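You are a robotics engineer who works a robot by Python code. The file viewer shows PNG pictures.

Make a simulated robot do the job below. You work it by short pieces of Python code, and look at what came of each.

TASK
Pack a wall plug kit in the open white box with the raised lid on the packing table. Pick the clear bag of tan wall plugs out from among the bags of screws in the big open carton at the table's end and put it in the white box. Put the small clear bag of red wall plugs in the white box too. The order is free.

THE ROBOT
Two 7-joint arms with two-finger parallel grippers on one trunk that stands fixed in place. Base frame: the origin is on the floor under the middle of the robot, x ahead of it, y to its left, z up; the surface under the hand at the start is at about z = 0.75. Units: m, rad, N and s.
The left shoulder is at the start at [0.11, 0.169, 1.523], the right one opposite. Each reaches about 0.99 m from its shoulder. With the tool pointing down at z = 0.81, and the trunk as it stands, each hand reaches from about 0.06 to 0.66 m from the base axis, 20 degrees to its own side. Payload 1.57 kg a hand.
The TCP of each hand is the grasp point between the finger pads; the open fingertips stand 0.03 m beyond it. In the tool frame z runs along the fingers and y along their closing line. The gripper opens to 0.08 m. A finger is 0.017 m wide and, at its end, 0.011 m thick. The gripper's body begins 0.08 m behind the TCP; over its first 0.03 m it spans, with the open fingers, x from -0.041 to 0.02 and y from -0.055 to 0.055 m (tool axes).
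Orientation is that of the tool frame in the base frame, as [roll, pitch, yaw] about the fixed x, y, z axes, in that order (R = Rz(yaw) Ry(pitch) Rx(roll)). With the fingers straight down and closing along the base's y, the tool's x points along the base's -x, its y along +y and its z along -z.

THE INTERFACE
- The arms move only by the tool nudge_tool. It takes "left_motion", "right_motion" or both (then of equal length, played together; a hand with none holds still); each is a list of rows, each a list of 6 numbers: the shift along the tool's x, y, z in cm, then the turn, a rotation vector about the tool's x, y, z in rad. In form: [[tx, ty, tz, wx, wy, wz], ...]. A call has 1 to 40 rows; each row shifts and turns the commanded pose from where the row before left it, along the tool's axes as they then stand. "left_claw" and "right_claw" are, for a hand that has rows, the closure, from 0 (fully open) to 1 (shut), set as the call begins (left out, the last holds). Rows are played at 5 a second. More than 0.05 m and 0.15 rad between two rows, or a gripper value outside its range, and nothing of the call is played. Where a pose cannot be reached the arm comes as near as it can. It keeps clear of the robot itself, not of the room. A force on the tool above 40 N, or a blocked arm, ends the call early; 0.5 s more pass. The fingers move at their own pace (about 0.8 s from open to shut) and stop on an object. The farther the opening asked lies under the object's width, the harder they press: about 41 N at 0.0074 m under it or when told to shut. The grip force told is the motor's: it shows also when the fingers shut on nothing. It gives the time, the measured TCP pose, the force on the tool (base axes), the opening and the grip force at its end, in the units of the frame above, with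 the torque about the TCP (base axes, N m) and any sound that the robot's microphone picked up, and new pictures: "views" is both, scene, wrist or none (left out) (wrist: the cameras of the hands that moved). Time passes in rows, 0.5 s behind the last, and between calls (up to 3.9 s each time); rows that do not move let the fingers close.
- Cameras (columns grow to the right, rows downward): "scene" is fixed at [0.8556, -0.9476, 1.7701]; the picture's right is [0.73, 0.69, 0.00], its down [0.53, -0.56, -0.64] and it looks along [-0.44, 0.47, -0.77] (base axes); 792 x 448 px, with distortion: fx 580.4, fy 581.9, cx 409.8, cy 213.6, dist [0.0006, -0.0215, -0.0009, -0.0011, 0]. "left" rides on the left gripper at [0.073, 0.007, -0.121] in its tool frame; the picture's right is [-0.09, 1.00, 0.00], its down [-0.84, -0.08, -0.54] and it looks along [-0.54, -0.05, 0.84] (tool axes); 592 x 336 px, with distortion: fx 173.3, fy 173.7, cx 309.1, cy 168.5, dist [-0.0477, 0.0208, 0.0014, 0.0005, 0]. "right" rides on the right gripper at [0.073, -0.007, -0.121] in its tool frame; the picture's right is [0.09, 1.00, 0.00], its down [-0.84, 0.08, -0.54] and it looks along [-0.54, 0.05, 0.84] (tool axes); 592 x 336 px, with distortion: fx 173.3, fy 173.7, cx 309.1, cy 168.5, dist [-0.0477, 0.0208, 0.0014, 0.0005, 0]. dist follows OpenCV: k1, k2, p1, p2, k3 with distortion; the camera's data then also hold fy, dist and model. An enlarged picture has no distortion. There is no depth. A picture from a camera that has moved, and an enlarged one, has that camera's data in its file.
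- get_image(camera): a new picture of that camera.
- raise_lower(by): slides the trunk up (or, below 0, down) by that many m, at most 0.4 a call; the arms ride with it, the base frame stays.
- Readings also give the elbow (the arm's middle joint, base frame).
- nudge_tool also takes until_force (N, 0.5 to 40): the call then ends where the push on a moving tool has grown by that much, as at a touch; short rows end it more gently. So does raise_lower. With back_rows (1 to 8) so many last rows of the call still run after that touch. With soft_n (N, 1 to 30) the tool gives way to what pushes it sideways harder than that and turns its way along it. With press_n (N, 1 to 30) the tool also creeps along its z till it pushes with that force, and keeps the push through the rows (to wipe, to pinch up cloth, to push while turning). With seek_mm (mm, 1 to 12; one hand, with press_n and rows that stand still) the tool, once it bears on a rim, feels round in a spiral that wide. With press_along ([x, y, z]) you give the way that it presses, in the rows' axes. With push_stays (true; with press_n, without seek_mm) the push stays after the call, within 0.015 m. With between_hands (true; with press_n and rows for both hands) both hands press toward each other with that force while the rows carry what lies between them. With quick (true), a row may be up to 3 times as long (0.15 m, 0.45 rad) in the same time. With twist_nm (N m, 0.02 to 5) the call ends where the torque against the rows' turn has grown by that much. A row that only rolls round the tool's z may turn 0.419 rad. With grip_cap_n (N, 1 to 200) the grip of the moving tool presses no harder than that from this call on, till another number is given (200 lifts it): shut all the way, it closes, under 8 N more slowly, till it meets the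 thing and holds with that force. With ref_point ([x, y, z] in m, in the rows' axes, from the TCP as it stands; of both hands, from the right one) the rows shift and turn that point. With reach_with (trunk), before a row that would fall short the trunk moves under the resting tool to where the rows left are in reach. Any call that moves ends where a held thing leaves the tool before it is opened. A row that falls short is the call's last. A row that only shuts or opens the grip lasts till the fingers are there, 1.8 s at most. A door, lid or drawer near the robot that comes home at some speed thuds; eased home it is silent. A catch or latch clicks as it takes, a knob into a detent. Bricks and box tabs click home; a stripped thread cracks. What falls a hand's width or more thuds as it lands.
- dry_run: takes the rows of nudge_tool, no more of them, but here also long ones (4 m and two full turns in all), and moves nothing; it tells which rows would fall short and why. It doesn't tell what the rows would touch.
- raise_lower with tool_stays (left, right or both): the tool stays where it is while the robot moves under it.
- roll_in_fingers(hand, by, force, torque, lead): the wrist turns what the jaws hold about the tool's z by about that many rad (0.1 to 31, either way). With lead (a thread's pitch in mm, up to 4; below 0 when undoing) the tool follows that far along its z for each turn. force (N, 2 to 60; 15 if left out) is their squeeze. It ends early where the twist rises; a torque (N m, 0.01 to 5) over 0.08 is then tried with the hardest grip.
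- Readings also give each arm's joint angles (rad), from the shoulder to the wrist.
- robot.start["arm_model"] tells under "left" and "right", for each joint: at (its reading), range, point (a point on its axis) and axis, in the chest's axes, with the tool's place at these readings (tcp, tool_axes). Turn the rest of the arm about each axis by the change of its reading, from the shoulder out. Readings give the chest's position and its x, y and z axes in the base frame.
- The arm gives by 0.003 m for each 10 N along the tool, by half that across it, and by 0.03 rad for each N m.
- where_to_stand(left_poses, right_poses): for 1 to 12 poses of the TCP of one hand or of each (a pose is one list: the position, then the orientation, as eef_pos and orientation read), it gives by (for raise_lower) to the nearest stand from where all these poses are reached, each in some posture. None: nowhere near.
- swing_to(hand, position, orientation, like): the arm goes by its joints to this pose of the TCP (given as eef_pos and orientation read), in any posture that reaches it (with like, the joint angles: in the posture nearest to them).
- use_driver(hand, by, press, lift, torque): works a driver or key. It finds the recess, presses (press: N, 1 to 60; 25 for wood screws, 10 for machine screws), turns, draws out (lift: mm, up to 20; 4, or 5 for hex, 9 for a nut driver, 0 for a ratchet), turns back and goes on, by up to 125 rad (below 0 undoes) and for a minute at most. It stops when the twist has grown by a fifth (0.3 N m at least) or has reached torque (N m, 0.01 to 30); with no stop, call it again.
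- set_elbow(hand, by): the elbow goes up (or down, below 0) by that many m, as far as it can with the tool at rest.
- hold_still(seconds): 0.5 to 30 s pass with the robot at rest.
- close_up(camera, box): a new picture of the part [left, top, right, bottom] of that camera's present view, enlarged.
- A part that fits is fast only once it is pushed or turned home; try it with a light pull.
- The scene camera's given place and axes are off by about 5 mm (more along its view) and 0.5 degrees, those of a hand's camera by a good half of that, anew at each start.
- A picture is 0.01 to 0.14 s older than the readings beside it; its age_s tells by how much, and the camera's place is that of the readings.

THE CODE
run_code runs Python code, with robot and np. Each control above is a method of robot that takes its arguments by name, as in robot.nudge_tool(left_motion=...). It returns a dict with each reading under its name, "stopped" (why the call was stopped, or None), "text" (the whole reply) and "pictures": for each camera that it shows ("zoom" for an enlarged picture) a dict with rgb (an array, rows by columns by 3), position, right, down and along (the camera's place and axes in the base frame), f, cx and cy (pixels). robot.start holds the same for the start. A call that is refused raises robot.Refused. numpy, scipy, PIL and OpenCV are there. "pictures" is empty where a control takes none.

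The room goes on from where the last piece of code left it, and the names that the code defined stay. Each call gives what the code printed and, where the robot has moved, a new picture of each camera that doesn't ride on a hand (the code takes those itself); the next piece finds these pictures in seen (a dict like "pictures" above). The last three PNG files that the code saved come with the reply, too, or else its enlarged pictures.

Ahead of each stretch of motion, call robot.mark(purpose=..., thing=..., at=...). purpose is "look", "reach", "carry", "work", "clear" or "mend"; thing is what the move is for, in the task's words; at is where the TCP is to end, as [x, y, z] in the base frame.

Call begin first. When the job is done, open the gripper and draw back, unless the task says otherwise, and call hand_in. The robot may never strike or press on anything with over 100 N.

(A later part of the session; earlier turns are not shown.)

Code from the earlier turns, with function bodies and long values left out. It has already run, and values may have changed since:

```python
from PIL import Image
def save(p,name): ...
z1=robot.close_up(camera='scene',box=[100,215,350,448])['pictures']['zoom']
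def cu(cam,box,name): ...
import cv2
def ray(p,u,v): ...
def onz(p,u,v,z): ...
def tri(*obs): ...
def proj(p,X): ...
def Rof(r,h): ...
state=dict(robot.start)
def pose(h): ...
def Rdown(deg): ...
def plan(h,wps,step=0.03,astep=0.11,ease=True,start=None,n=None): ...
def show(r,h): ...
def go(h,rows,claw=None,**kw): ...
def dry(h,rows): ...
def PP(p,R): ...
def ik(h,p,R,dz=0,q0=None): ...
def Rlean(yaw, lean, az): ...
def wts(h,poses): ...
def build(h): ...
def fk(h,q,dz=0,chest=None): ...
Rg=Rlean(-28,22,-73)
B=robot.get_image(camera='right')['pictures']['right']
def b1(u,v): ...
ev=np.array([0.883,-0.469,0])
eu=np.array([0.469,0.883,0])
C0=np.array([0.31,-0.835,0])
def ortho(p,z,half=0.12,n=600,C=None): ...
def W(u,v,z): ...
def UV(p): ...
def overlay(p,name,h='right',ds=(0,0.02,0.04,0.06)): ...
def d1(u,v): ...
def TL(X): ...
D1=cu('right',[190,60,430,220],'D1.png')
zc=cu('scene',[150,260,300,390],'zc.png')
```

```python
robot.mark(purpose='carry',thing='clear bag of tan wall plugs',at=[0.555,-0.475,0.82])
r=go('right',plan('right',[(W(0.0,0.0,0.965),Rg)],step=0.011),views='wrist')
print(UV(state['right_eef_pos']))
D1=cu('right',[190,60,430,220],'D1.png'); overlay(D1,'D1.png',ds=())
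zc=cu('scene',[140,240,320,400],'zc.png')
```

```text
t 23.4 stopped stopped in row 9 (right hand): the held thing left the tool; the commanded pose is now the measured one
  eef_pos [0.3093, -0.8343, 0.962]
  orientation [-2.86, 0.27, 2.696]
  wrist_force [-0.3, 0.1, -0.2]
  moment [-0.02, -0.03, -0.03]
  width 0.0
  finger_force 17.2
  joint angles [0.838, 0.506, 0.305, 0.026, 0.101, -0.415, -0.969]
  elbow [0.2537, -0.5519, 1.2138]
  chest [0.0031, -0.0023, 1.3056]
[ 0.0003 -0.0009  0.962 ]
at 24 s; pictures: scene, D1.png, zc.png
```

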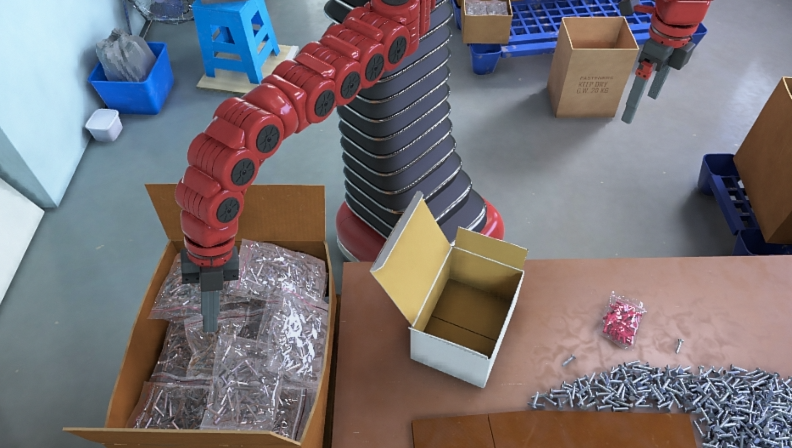

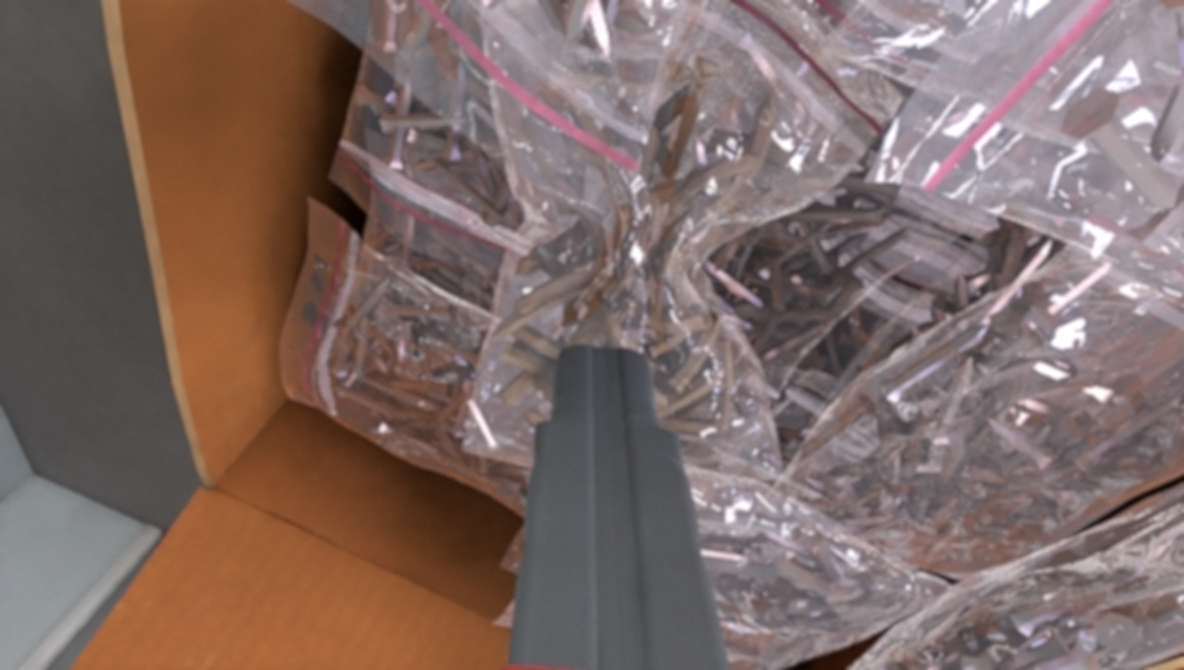

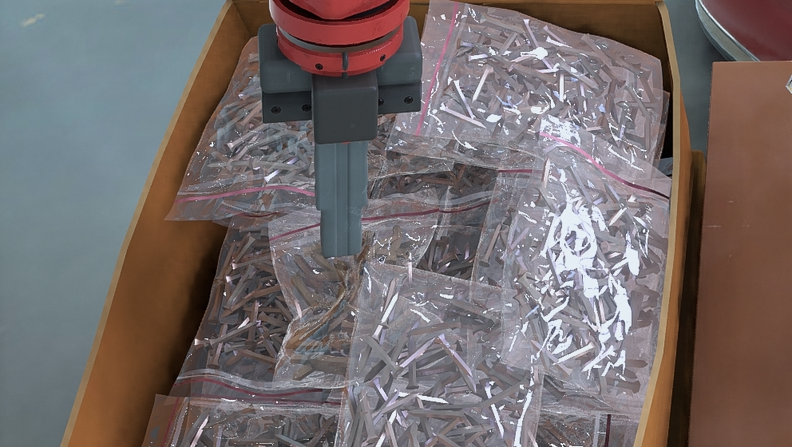

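```python
E1=cu('right',[235,40,395,190],'E1.png'); overlay(E1,'E1.png',ds=())
ze=cu('scene',[170,300,270,390],'ze.png')
Image.fromarray(np.hstack([ortho(E1,0.89),ortho(ze,0.89)])).save('o.png')
```

```text
at 24 s; pictures: E1.png, ze.png, o.png
```

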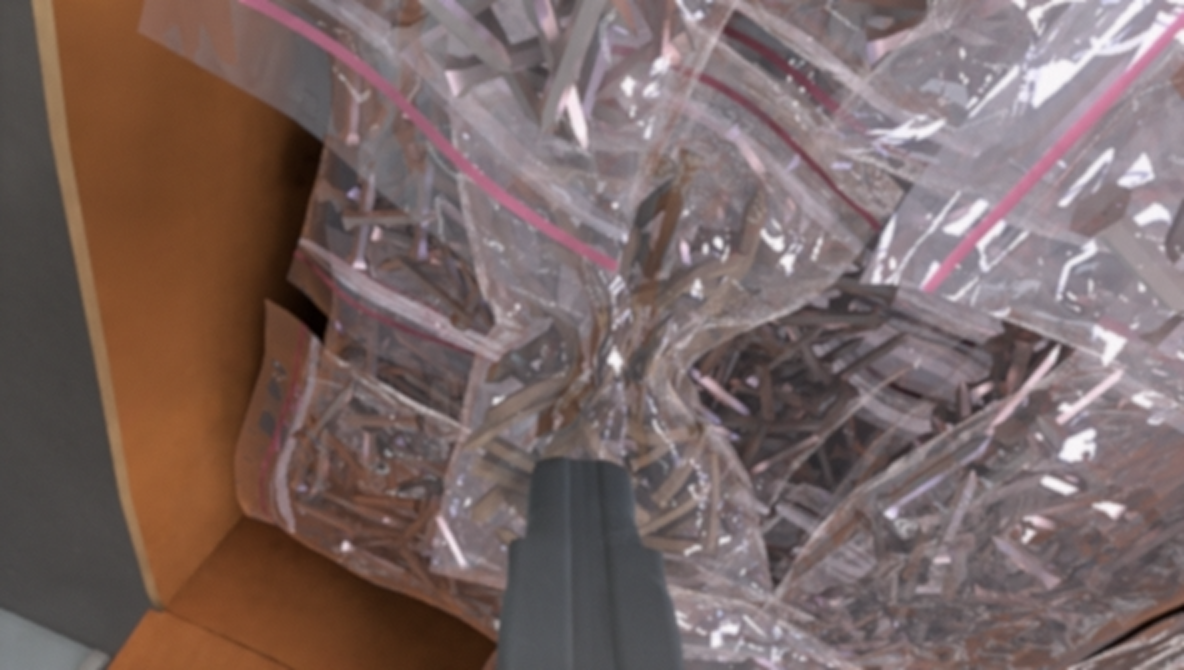

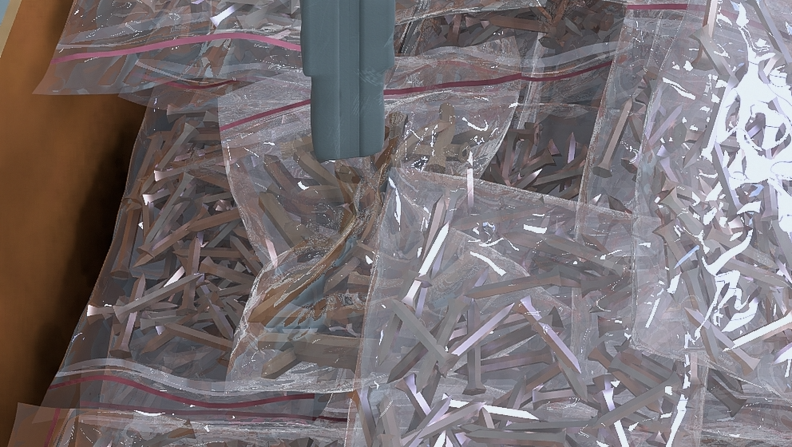

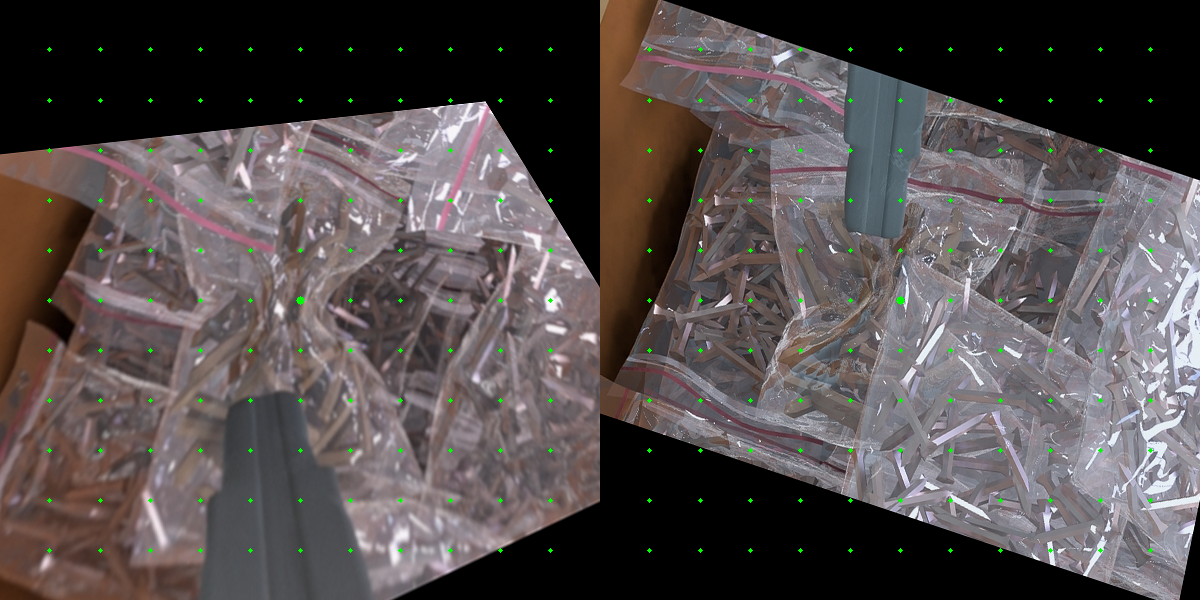

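```python
from scipy.ndimage import uniform_filter, gaussian_filter
def orth(p,z,half=0.10,n=400,du=0):
    g=np.linspace(-half,half,n); U,V=np.meshgrid(g,g)
    X=C0+(U[...,None]+du)*eu+V[...,None]*ev+np.array([0,0,z])
    Y=X-p['position']; d=Y@p['along']
    return cv2.remap(p['rgb'],(p['cx']+p['f']*(Y@p['right'])/d).astype(np.float32),(p['cy']+p['f']*(Y@p['down'])/d).astype(np.float32),cv2.INTER_LINEAR)
def ncc(a,b,s=12):
    a=gaussian_filter(a.astype(float).mean(2),1.2);b=gaussian_filter(b.astype(float).mean(2),1.2)
    a=np.clip(a-gaussian_filter(a,6),-15,15);b=np.clip(b-gaussian_filter(b,6),-15,15)
    return gaussian_filter(a*b,s)/np.sqrt(gaussian_filter(a*a,s)*gaussian_filter(b*b,s)+1)
zz=np.arange(0.80,0.96,0.002)
res={}
for du in (0.002,0.004,0.006,0.008):
    S=np.array([ncc(orth(E1,z),orth(ze,z,du=du)) for z in zz]); res[du]=S; print(du,S.max(0)[100:330,40:360].mean())
du=max(res,key=lambda k:res[k].max(0)[100:330,40:360].mean()); S=res[du]
for v in np.arange(-0.05,0.061,0.01):
    print('v%5.2f'%v,' '.join('%3d/%2d'%(zz[S[:,int((v+.1)*2000),int((u+.1)*2000)].argmax()]*1000,S[:,int((v+.1)*2000),int((u+.1)*2000)].max()*100) for u in np.arange(-0.08,0.071,0.01)))
Image.fromarray(np.vstack([np.hstack([orth(E1,z,0.08,500),orth(ze,z,0.08,500,du)]) for z in (0.87,0.85)])).save('o.png')
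```

```text
0.002 0.3239568883852787
0.004 0.31477713335888663
0.006 0.3101207320460647
0.008 0.30634209911742655
v-0.05 922/29 814/16 874/33 874/31 912/26 926/28 926/31 940/27 876/34 828/34 872/29 872/34 928/29 938/27 828/28 858/32
v-0.04 876/21 876/21 874/38 872/28 948/34 948/40 948/35 854/17 876/35 828/26 828/32 806/37 804/34 938/39 936/38 828/28
v-0.03 942/34 950/35 950/39 882/33 946/37 948/32 868/34 866/29 904/34 950/23 938/27 844/34 832/25 946/43 844/31 904/37
v-0.02 948/66 950/62 950/38 882/50 954/31 954/31 884/31 950/31 886/25 930/27 844/34 844/39 882/37 926/24 846/32 904/28
v-0.01 954/46 898/23 898/24 882/37 952/20 822/28 824/37 958/35 958/43 908/24 900/28 882/26 910/20 860/33 804/25 920/17
v 0.00 956/29 810/38 800/37 800/39 818/36 818/34 932/31 842/42 958/47 900/25 824/25 828/30 918/25 874/36 874/24 902/32
v 0.01 850/33 810/41 810/35 898/29 802/36 896/30 876/30 880/32 826/27 870/21 848/23 806/27 804/23 864/22 900/35 910/21
v 0.02 858/45 856/35 924/28 902/31 902/23 922/27 812/24 824/31 894/28 894/31 876/22 854/20 854/33 854/33 854/29 860/28
v 0.03 844/55 844/56 858/43 918/32 916/31 856/25 856/27 824/35 894/29 894/34 914/22 948/26 854/33 956/33 854/30 870/20
v 0.04 844/70 844/63 842/39 922/41 922/45 896/30 924/22 864/25 864/30 832/31 824/34 824/24 900/28 800/27 822/26 824/34
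v 0.05 842/50 842/42 922/34 922/35 878/28 902/37 956/27 956/27 824/33 824/44 824/45 816/30 834/27 908/27 848/27 822/27
v 0.06 870/36 870/32 932/25 880/23 864/30 902/28 956/31 912/27 894/26 814/40 816/57 816/38 886/26 864/30 872/25 834/21
at 24 s; pictures: o.png
```

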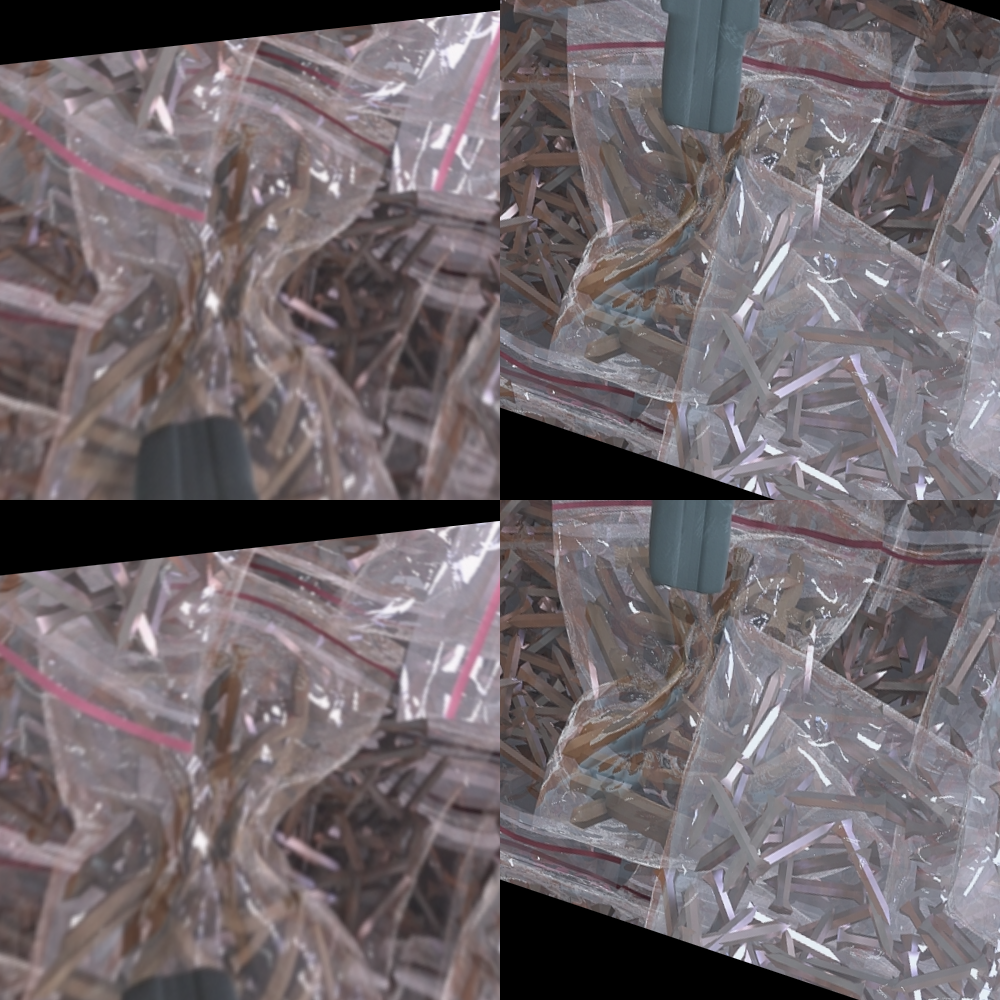

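```python
for yaw,lean,az in ((-28,22,-73),(-35,24,-65),(-38,24,-65),(-38,25,-62),(-40,24,-68),(-36,26,-58),(-36,22,-60)):
    Rn=Rlean(yaw,lean,az)
    mid=W(-0.014,0.003,0.882)  # centre of waist on the tool axis
    p=mid+Rn[:,2]*0.004
    print(yaw,lean,az,'err',[round(ik('right',p,Rn,dz)[1],4) for dz in (-0.13,-0.17,-0.2)],'L',UV(p+Rn@[0,-.04,.03]),'R',UV(p+Rn@[0,.04,.03]),'cam',UV(p+Rn@[0.073,-.007,-.121]))
zq=cu('scene',[140,225,335,330],'zq.png')
Eq=cu('right',[150,0,520,160],'Eq.png')
print('TLbag corner', UV(tri((z1,412,66),(B,365,-5))[0]))
```

```text
-28 22 -73 err [np.float64(0.0109), np.float64(0.0043), np.float64(0.0008)] L [-0.0615  0.0105  0.8611] R [0.0155 0.0135 0.8399] cam [ 0.0076 -0.0986  0.973 ]
-35 24 -65 err [np.float64(0.0071), np.float64(0.0005), np.float64(0.0001)] L [-0.061   0.0078  0.8591] R [0.0163 0.0203 0.8428] cam [ 0.0135 -0.1042  0.9646]
-38 24 -65 err [np.float64(0.0071), np.float64(0.0005), np.float64(0.0001)] L [-0.0608  0.0058  0.8583] R [0.0161 0.0223 0.8436] cam [ 0.0172 -0.1038  0.9637]
-38 25 -62 err [np.float64(0.0056), np.float64(0.0001), np.float64(0.0)] L [-0.0606  0.0067  0.8581] R [0.0165 0.0231 0.8443] cam [ 0.0161 -0.1061  0.9611]
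-40 24 -68 err [np.float64(0.0066), np.float64(0.0003), np.float64(0.0001)] L [-0.061   0.004   0.8586] R [0.0152 0.0232 0.8433] cam [ 0.0216 -0.1022  0.964 ]
-36 26 -58 err [np.float64(0.0048), np.float64(0.0001), np.float64(0.0)] L [-0.0603  0.009   0.858 ] R [0.0174 0.0228 0.8449] cam [ 0.0116 -0.1089  0.9586]
-36 22 -60 err [np.float64(0.0129), np.float64(0.0064), np.float64(0.0029)] L [-0.0597  0.0072  0.8566] R [0.0182 0.0204 0.8444] cam [ 0.01   -0.1035  0.9666]
TLbag corner [ 0.0406 -0.107   0.988 ]
at 24 s; pictures: zq.png, Eq.png
```

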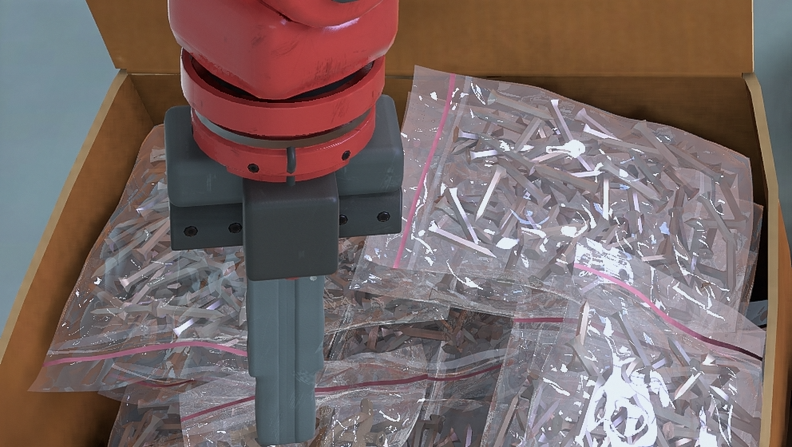

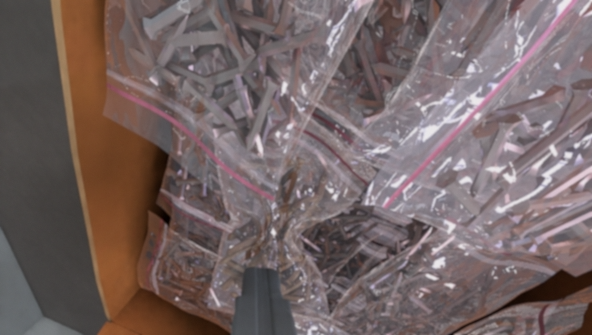

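```python
Rg2=Rlean(-32,24,-62)
pf=W(-0.015,0.004,0.879)
robot.mark(purpose='mend',thing='clear bag of tan wall plugs',at=[float(x) for x in pf])
ps=pf-Rg2[:,2]*0.036+np.array([0,0,0.05])
print(UV(ps))
rows=plan('right',[(ps,Rg2)],n=4); dry('right',rows)
r=go('right',rows,claw=0)
r=robot.raise_lower(by=-0.05,until_force=4); state.update(r); show(r,'right')
print(UV(state['right_eef_pos']))
D1=cu('right',[190,60,430,220],'D1.png'); overlay(D1,'D1.png',ds=(0.018,0.036))
zc=cu('scene',[150,260,300,390],'zc.png')
```

```text
[-0.0068 -0.0081  0.9619]
every row is in reach
t 25.2 stopped None
  eef_pos [0.299, -0.8366, 0.9626]
  orientation [-2.918, 0.359, 2.627]
  wrist_force [0.3, 0.4, 0.6]
  moment [0.01, 0.0, 0.04]
  width 0.0798
  finger_force 0.0
  joint angles [0.822, 0.527, 0.353, -0.009, 0.185, -0.389, -1.012]
  elbow [0.2373, -0.5531, 1.2265]
  chest [0.003, -0.0023, 1.3055]
t 28.8 stopped None
  eef_pos [0.301, -0.8364, 0.9119]
  orientation [-2.918, 0.361, 2.627]
  wrist_force [-0.5, 0.0, -0.4]
  moment [0.0, 0.01, 0.01]
  width 0.0798
  finger_force 0.0
  joint angles [0.822, 0.529, 0.353, -0.01, 0.185, -0.387, -1.014]
  elbow [0.2366, -0.5518, 1.1767]
  chest [0.0032, -0.003, 1.2551]
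[-0.0055 -0.0073  0.9119]
at 29 s; pictures: scene, D1.png, zc.png
```

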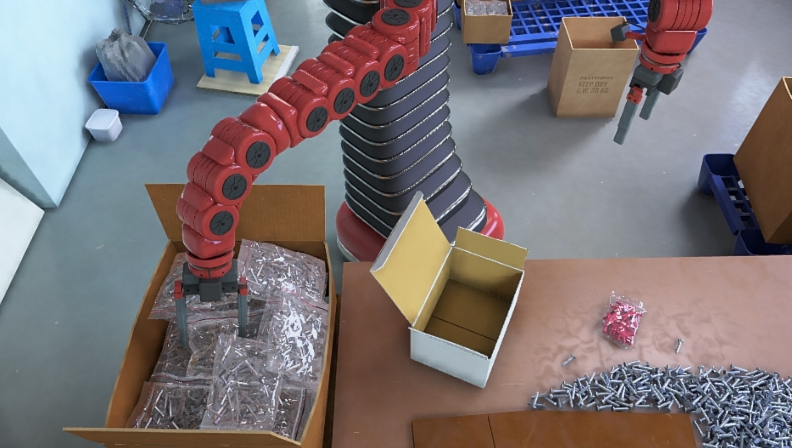

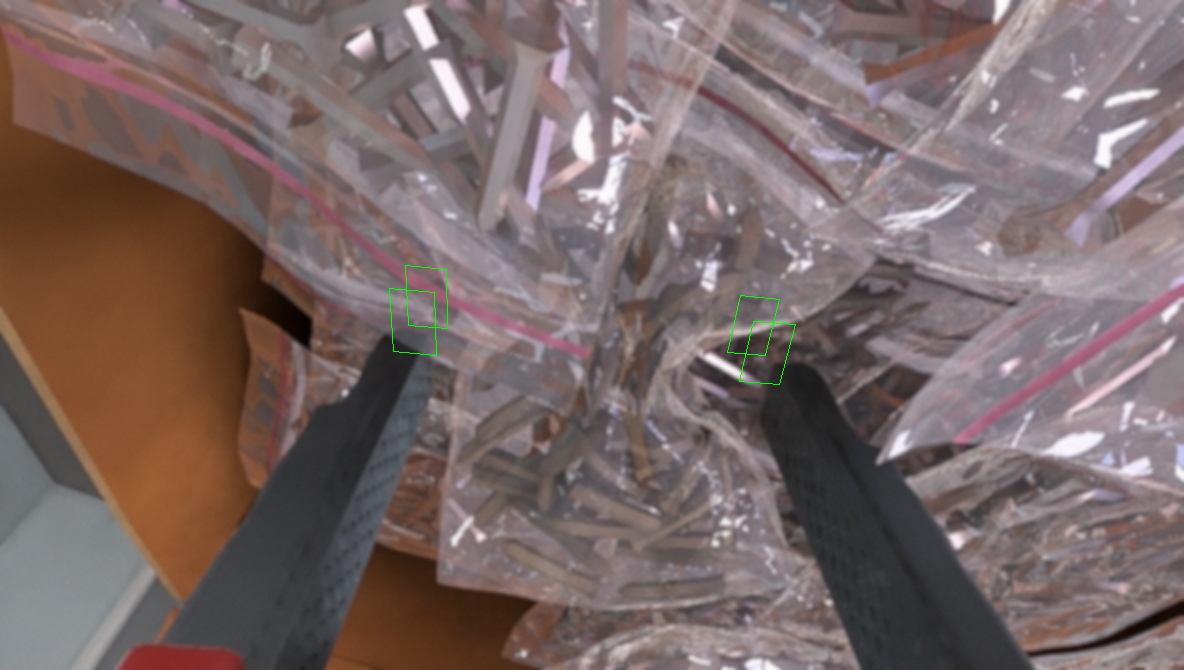

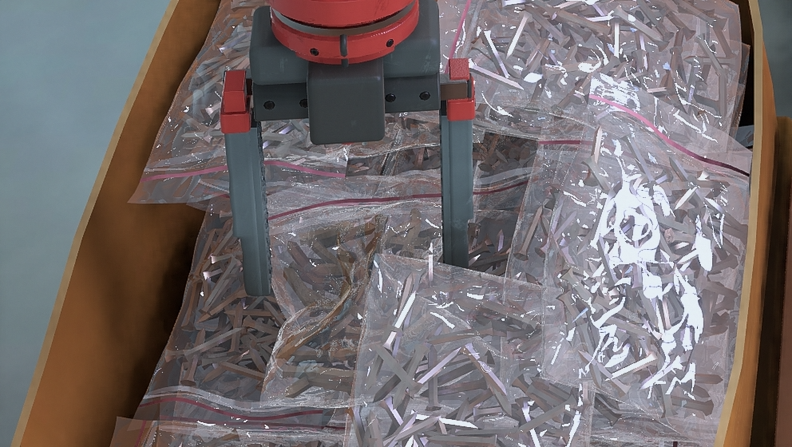

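```python
rows=[[0,0,0.95,0,0,0]]*4; dry('right',rows)
r=go('right',rows,until_force=2.5,views='wrist')
print(UV(state['right_eef_pos']))
D2=cu('right',[190,60,430,220],'D1.png'); overlay(D2,'D1.png',ds=())
zc=cu('scene',[150,260,300,390],'zc.png')
```

```text
every row is in reach
t 30.9 stopped None
  eef_pos [0.3064, -0.8492, 0.8787]
  orientation [-2.922, 0.359, 2.624]
  wrist_force [-0.3, 1.3, 1.9]
  moment [0.11, -0.04, 0.01]
  width 0.0798
  finger_force 0.2
  joint angles [1.105, 0.503, 0.155, -0.003, 0.171, -0.367, -0.901]
  elbow [0.2239, -0.5732, 1.1517]
  chest [0.0028, -0.0027, 1.2552]
[-0.0142  0.0035  0.8787]
at 33 s; pictures: scene, D1.png, zc.png
```

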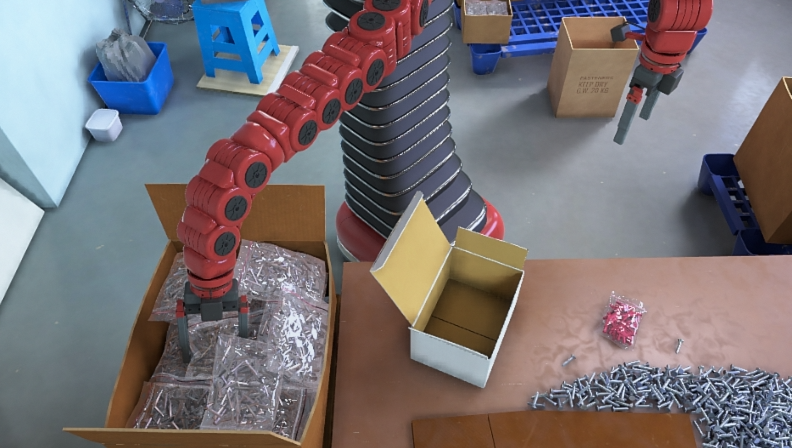

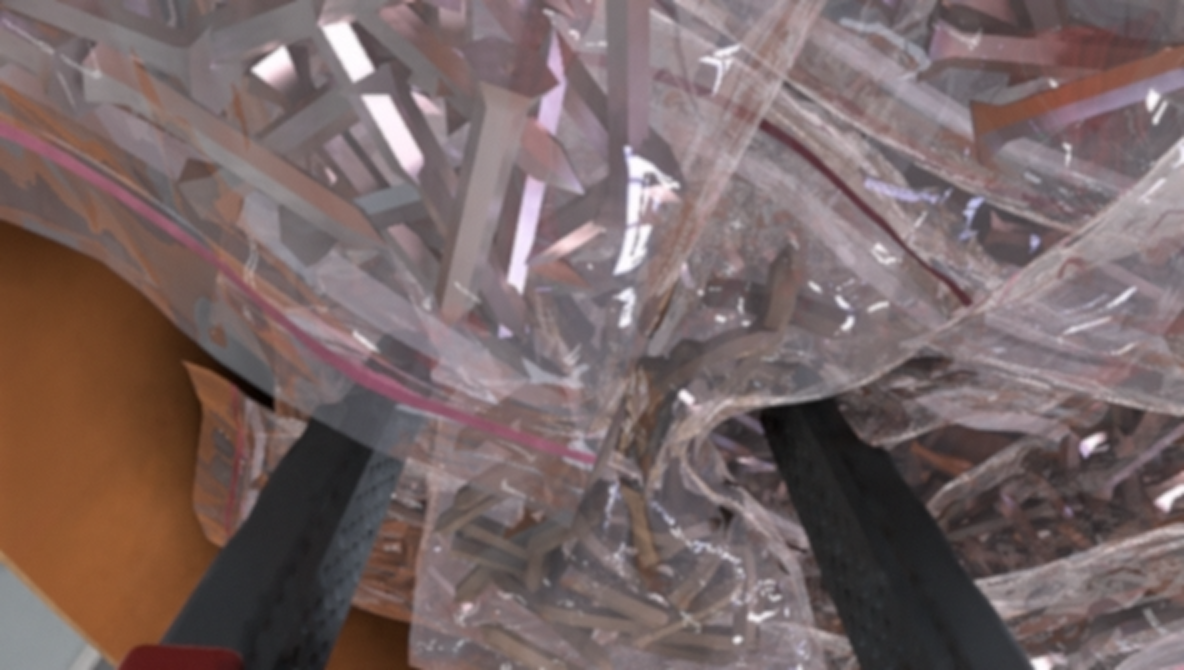

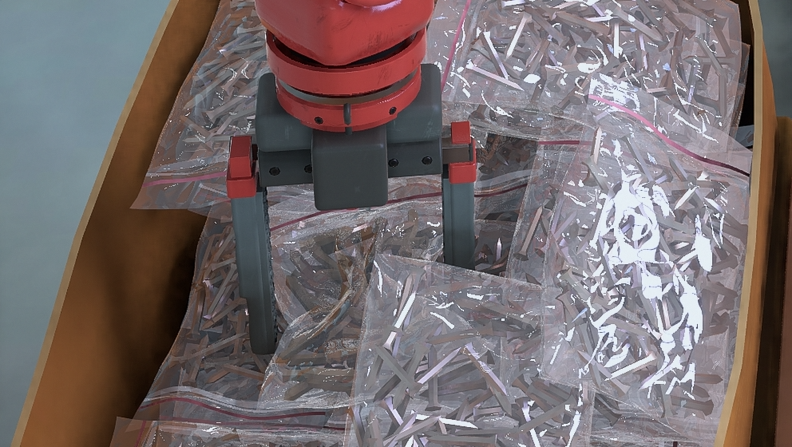

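```python
r=go('right',[[0,0,0,0,0,0]],claw=1,grip_cap_n=14,views='wrist')
print(UV(state['right_eef_pos']))
D3=cu('right',[190,60,430,220],'D1.png'); overlay(D3,'D1.png',ds=())
zc=cu('scene',[150,260,300,390],'zc.png')
```

```text
t 39.6 stopped None
  eef_pos [0.3067, -0.8505, 0.8775]
  orientation [-2.921, 0.359, 2.627]
  wrist_force [0.7, 2.1, -0.2]
  moment [0.06, -0.01, 0.02]
  width 0.011
  finger_force 13.2
  joint angles [1.115, 0.501, 0.148, -0.003, 0.171, -0.367, -0.899]
  elbow [0.2226, -0.5727, 1.1494]
  chest [0.0033, -0.0029, 1.2551]
[-0.0152  0.0044  0.8775]
at 42 s; pictures: scene, D1.png, zc.png
```

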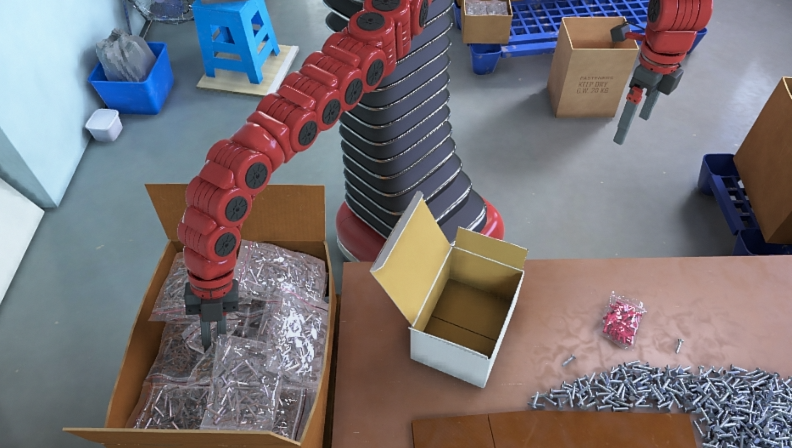

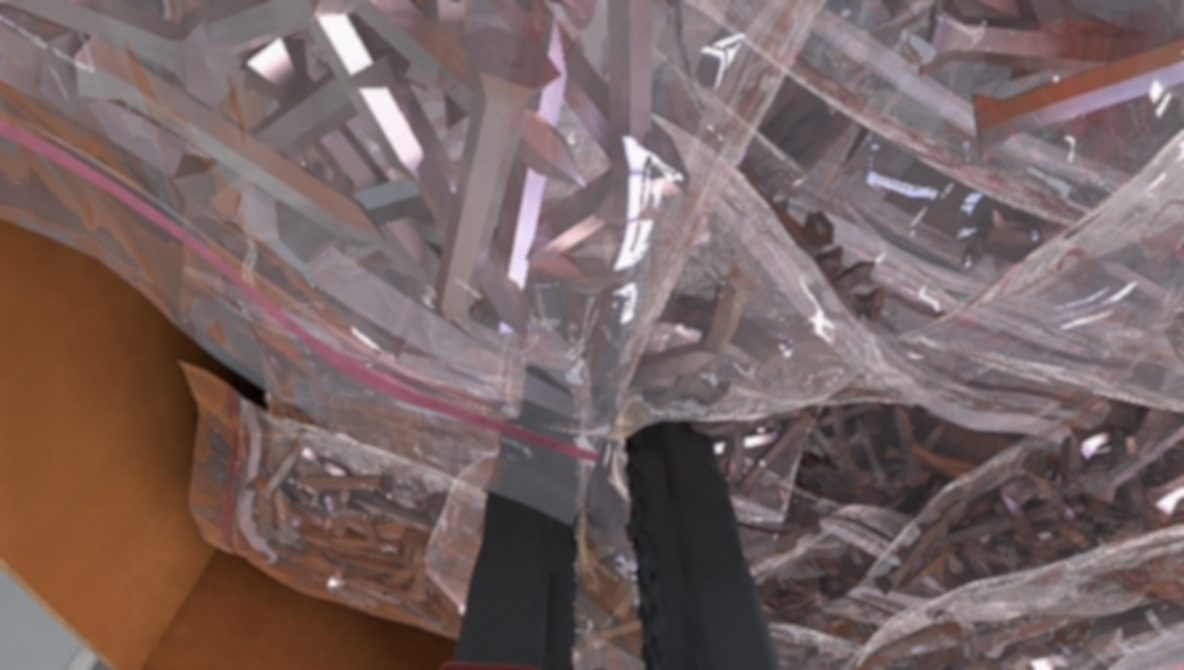

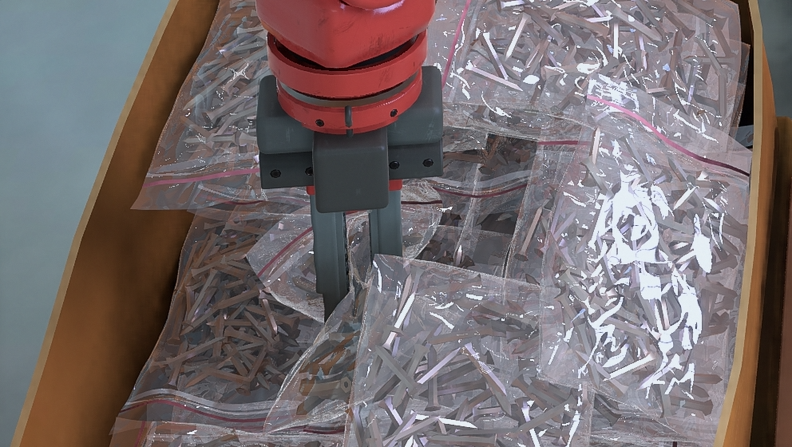

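```python
robot.mark(purpose='carry',thing='clear bag of tan wall plugs',at=[0.555,-0.475,0.82])
r=go('right',plan('right',[(W(-0.012,0.002,0.925),Rg2)],step=0.009),views='wrist')
print(UV(state['right_eef_pos']))
D1=cu('right',[190,60,430,220],'D1.png'); overlay(D1,'D1.png',ds=())
zc=cu('scene',[150,260,300,390],'zc.png')
```

```text
t 43.9 stopped None
  eef_pos [0.3067, -0.8474, 0.9233]
  orientation [-2.921, 0.357, 2.62]
  wrist_force [0.1, 0.1, -1.4]
  moment [-0.02, 0.02, 0.0]
  width 0.0093
  finger_force 16.8
  joint angles [0.942, 0.513, 0.265, 0.024, 0.178, -0.417, -0.93]
  elbow [0.2312, -0.5618, 1.1747]
  chest [0.0032, -0.0033, 1.2551]
[-0.0125  0.0029  0.9233]
at 46 s; pictures: scene, D1.png, zc.png
```

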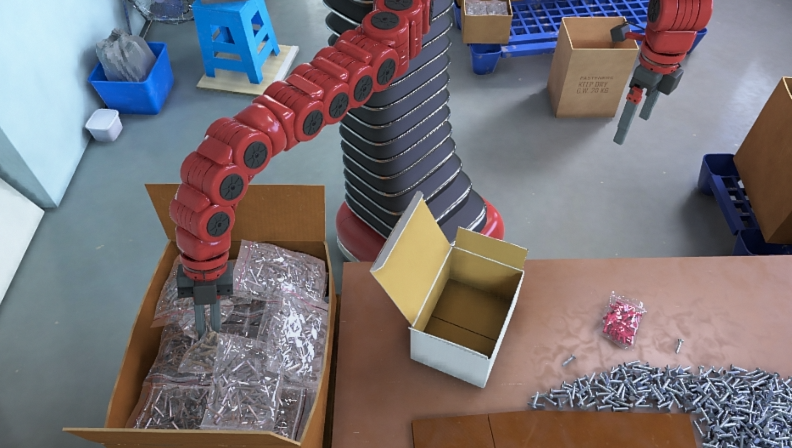

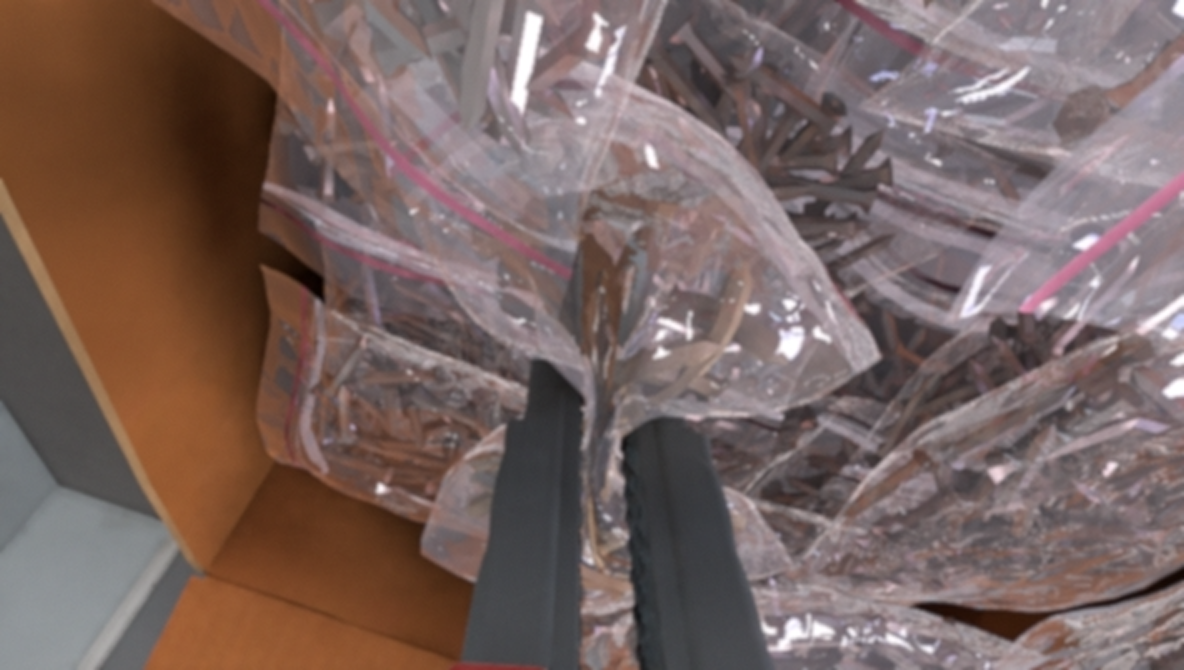

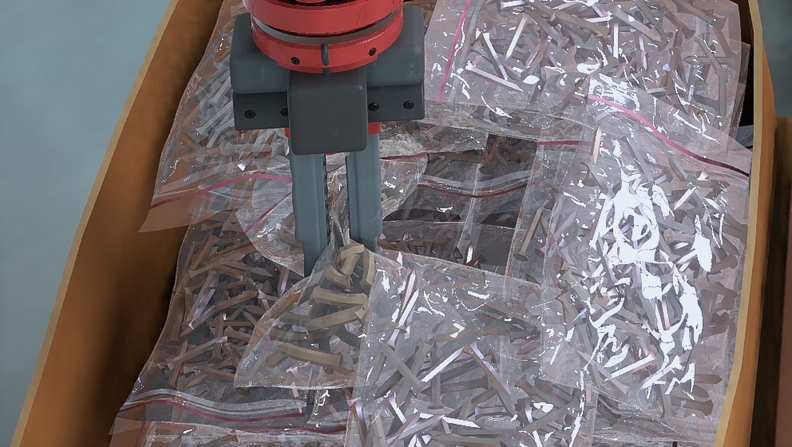

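```python
rows=plan('right',[(W(-0.010,0.014,0.965),Rg2),(W(0.0,0.02,1.04),Rg2)],step=0.012); dry('right',rows)
r=go('right',rows,views='wrist')
print(UV(state['right_eef_pos']))
D1=cu('right',[190,40,430,220],'D1.png'); overlay(D1,'D1.png',ds=())
zc=cu('scene',[100,215,350,448],'zc.png')
```

```text
every row is in reach
t 51.0 stopped None
  eef_pos [0.3273, -0.8439, 1.0402]
  orientation [-2.926, 0.367, 2.617]
  wrist_force [-0.8, -0.3, -1.1]
  moment [-0.01, 0.02, 0.0]
  width 0.0088
  finger_force 15.2
  joint angles [0.993, 0.553, 0.209, 0.08, 0.105, -0.524, -0.833]
  elbow [0.2422, -0.5632, 1.2379]
  chest [0.0032, -0.003, 1.2555]
[0.0003 0.0194 1.0402]
at 53 s; pictures: scene, D1.png, zc.png
```

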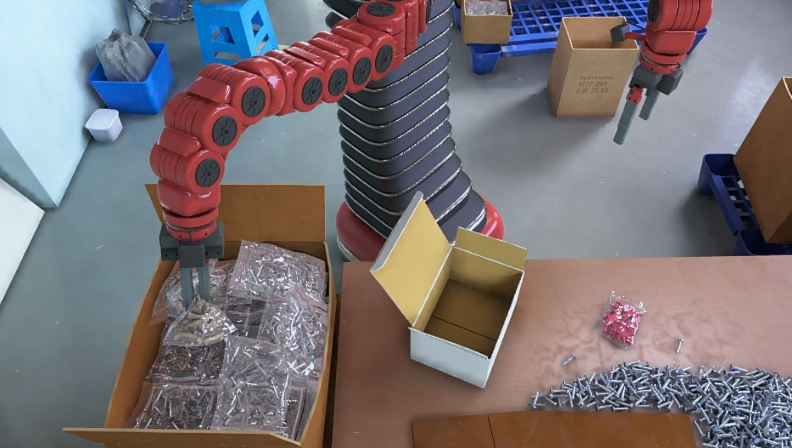

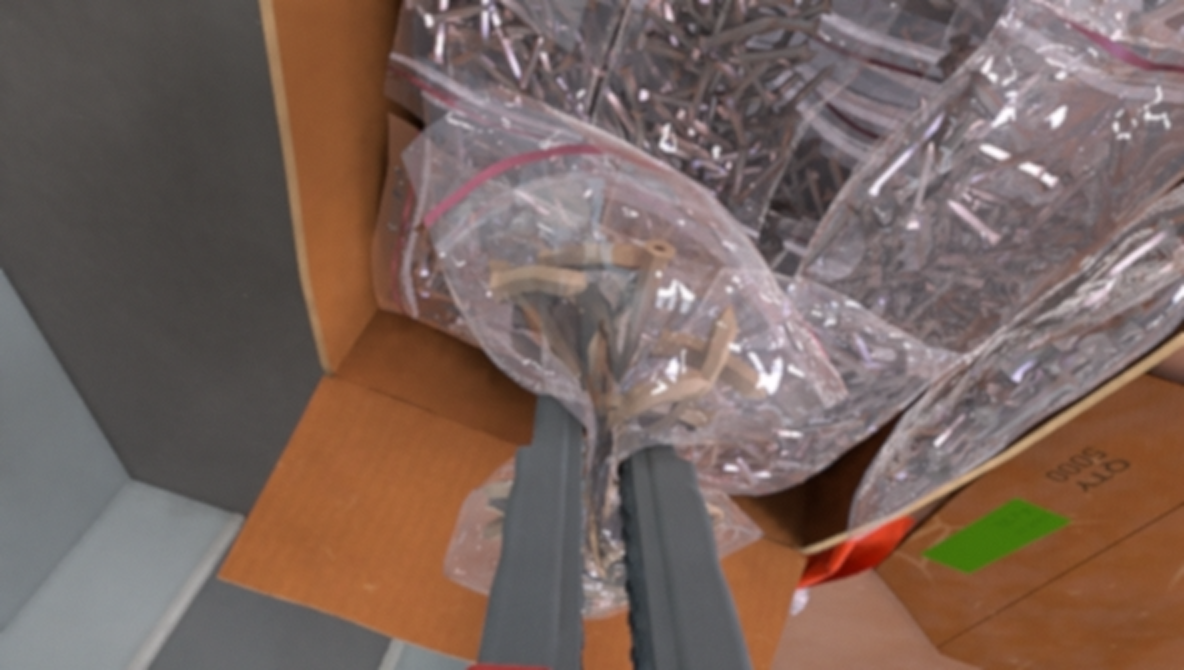

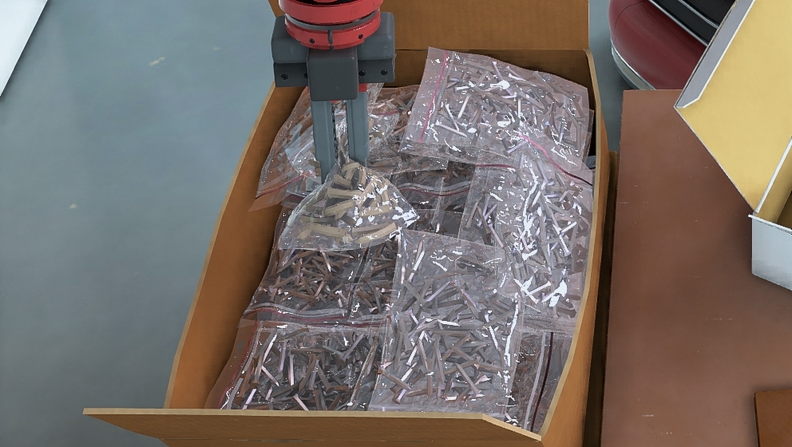

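```python
for nm,a,b in (('BL',(446,575),(278,247)),('BR',(762,535),(418,218)),('zipL',(402,155),(286,148))):
    X,e=tri(d1(*a),(zc,*b)); print(nm,X,'tool',TL(X),e)
zg=cu('scene',[150,265,260,355],'zg.png')
BC=np.array([0.555,-0.472,0]); bl=np.array([-0.335,0.942,0]); bw=np.array([0.942,0.335,0])
def BX(p): d=np.array(p)-BC; return np.array([d@bw,d@bl,d[2]])
Rb=Rdown(-70.4)
wps=[([0.41,-0.78,1.08],Rlean(-42,18,-60)),([0.54,-0.66,1.075],Rlean(-57,10,-50)),([0.578,-0.55,1.045],Rlean(-67,3,-40)),([0.56,-0.474,0.98],Rb)]
rows=plan('right',wps,step=0.022); print(len(rows)); dry('right',rows)
dry('right',plan('right',wps+[([0.557,-0.472,0.80],Rb)],step=0.03))
q=state['right_joint angles']
for p,Rw in wps+[([0.557,-0.472,0.80],Rb)]:
    q,e=ik('right',np.array(p),Rw,-0.18,q); print(p,q,round(e,4)); print(fk('right',q,-0.18)[2][[7,9,10,11,12,13]])
```

```text
BL [ 0.355  -0.9085  1.049 ] tool [-0.0557 -0.0385  0.0207] [0.0004, 0.0004]
BR [ 0.3896 -0.8235  1.0204] tool [-0.0337  0.055   0.0229] [0.002, 0.002]
zipL [ 0.2605 -0.8559  1.0164] tool [ 0.0569 -0.0421  0.0129] [0.0004, 0.0004]
26
every row is in reach
every row is in reach
[0.41, -0.78, 1.08] [ 0.8847  0.5965  0.158   0.0599 -0.0192 -0.5693 -0.4769] 0.0
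[[ 0.2668 -0.432   1.2394]
 [ 0.304  -0.5333  1.2797]
 [ 0.3215 -0.5823  1.3046]
 [ 0.3381 -0.6285  1.3281]
 [ 0.3591 -0.6817  1.3211]
 [ 0.3768 -0.7224  1.2845]]
[0.54, -0.66, 1.075] [ 0.7582  0.6266  0.0596  0.0144 -0.0364 -0.587   0.1098] 0.0001
[[ 0.3201 -0.3921  1.2623]
 [ 0.3888 -0.476   1.3011]
 [ 0.4229 -0.5178  1.3216]
 [ 0.4551 -0.5572  1.3411]
 [ 0.4907 -0.6006  1.3284]
 [ 0.5159 -0.6314  1.2867]]
[0.578, -0.55, 1.045] [ 0.2652  0.564   0.2766  0.1051 -0.0643 -0.6807  0.3219] 0.0
[[ 0.3703 -0.3185  1.2145]
 [ 0.442  -0.3985  1.2556]
 [ 0.4749 -0.4361  1.2844]
 [ 0.506  -0.4716  1.3116]
 [ 0.5437 -0.5142  1.3025]
 [ 0.5694 -0.5428  1.2597]]
[0.56, -0.474, 0.98] [-0.2558  0.4959  0.5782  0.1265  0.0854 -0.6807  0.3682] 0.0
[[ 0.364  -0.2431  1.1688]
 [ 0.4346 -0.3281  1.2008]
 [ 0.4681 -0.3671  1.227 ]
 [ 0.4997 -0.4039  1.2518]
 [ 0.5364 -0.4466  1.2398]
 [ 0.5601 -0.4741  1.195 ]]
[0.557, -0.472, 0.8] [-0.2095  0.4472  0.5242 -0.0073  0.2003 -0.4763  0.3727] 0.0
[[ 0.3612 -0.2466  1.1305]
 [ 0.4362 -0.3327  1.1154]
 [ 0.4736 -0.3759  1.1073]
 [ 0.5089 -0.4166  1.0996]
 [ 0.5397 -0.4521  1.0662]
 [ 0.557  -0.472   1.015 ]]
at 53 s; pictures: scene, zg.png
```

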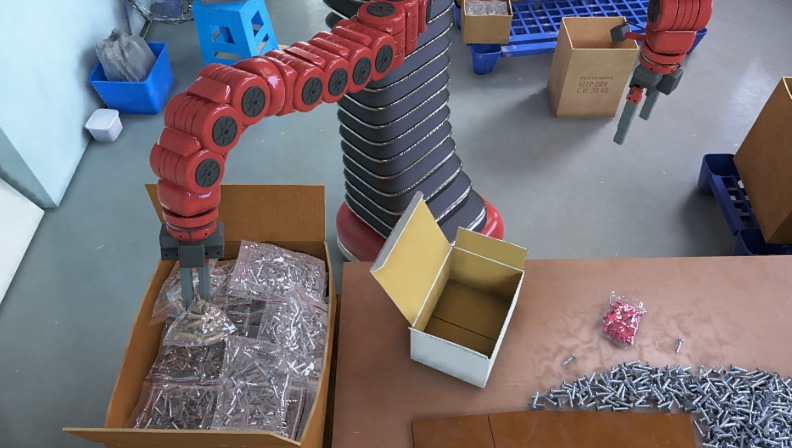

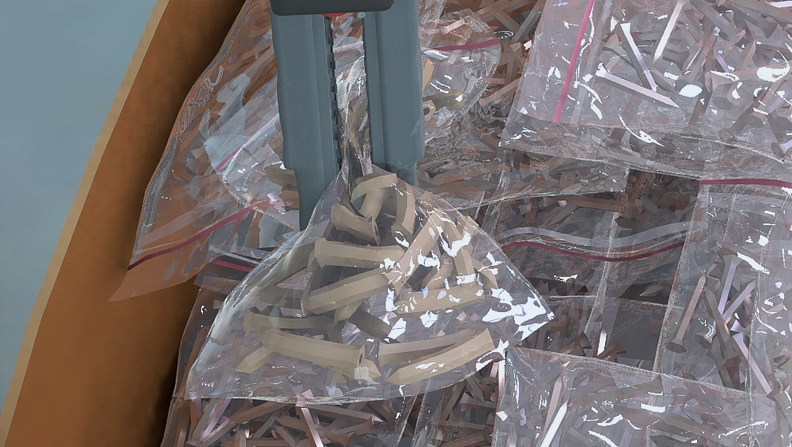

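```python
wps=[([0.415,-0.785,1.08],Rlean(-42,19,-60)),([0.55,-0.672,1.078],Rlean(-57,12,-50)),([0.582,-0.555,1.04],Rlean(-67,4,-40)),([0.556,-0.474,0.965],Rb)]
rows=plan('right',wps,step=0.022); t=dry('right',rows)['text']
if 'every row' in t:
    r=go('right',rows,views='wrist'); F=r['pictures']['right']
    print(BX(state['right_eef_pos']))
    im=cv2.resize(F['rgb'],None,fx=2,fy=2,interpolation=cv2.INTER_CUBIC)
    for z in (0.874,0.758):
        for a in (-0.072,0.072):
            for b in (-0.095,0.095):
                q=proj(F,BC+a*bw+b*bl+[0,0,z])[0]*2; cv2.circle(im,tuple(q.astype(int)),4,(0,255,0),-1)
    Image.fromarray(im).save('F.png')
    zc=cu('scene',[355,180,575,400],'zc.png')
```

```text
right hand would fall short: row 11, 27 (row 11: joint 2 at its end (1 is at the shoulder); short by 0.01 m and 0.017 rad; another posture of the arm reaches the last pose; with reach_with the robot looks for a place from which the rows are in reach)
at 53 s; pictures: scene
```

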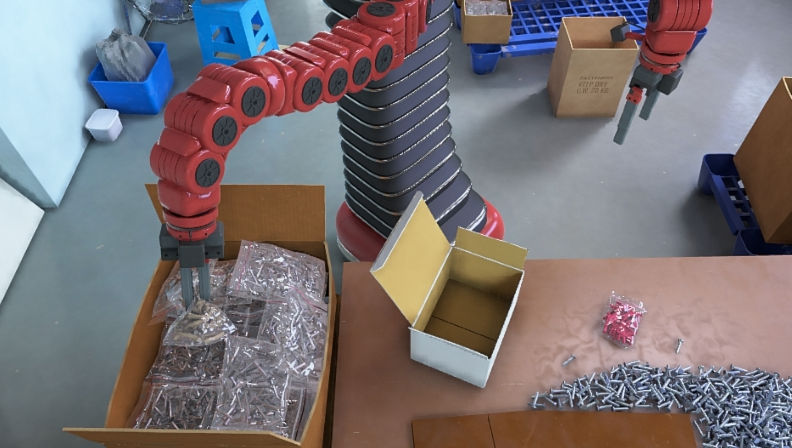

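```python
cands=[[([0.41,-0.78,1.08],Rlean(-42,19,-60)),([0.545,-0.662,1.075],Rlean(-57,13,-50)),([0.58,-0.55,1.04],Rlean(-67,5,-40)),([0.558,-0.474,0.96],Rlean(-70.4,3,-35))],
[([0.41,-0.78,1.08],Rlean(-42,18,-60)),([0.54,-0.66,1.075],Rlean(-57,10,-50)),([0.578,-0.55,1.045],Rlean(-67,3,-40)),([0.56,-0.474,0.98],Rb)]]
for wps in cands:
    rows=plan('right',wps,step=0.022); t=dry('right',rows)['text']
    if 'every row' in t: break
def boxview(F,name='F.png'):
    im=cv2.resize(F['rgb'],None,fx=2,fy=2,interpolation=cv2.INTER_CUBIC)
    for z in (0.874,0.758):
        for a in (-0.072,0.072):
            for b in (-0.095,0.095):
                X=BC+a*bw+b*bl+[0,0,z]
                if (X-F['position'])@F['along']>0.03:
                    q=proj(F,X)[0]*2
                    if np.abs(q).max()<3000: cv2.circle(im,tuple(q.astype(int)),4,(0,255,0),-1)
    Image.fromarray(im).save(name)
if 'every row' in t:
    r=go('right',rows,views='wrist'); F=r['pictures']['right']
    print(BX(state['right_eef_pos'])); boxview(F)
    zc=cu('scene',[355,180,575,400],'zc.png')
```

```text
right hand would fall short: row 26 (row 26: joint 3, 6 at its end (1 is at the shoulder); short by 0.007 m and 0.0 rad; the last pose is in reach with the trunk moved by 0.05 m; with reach_with the robot looks for a place from which the rows are in reach)
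every row is in reach
t 59.0 stopped None
  eef_pos [0.5577, -0.4734, 0.9806]
  orientation [3.141, -0.002, 1.916]
  wrist_force [-0.7, 0.1, -0.4]
  moment [-0.02, 0.0, 0.01]
  width 0.0089
  finger_force 15.8
  joint angles [-0.353, 0.567, 0.623, 0.068, -0.124, -0.627, 0.295]
  elbow [0.4365, -0.317, 1.229]
  chest [0.0033, -0.0011, 1.2541]
[ 0.0021 -0.0022  0.9806]
at 59 s; pictures: scene, F.png, zc.png
```

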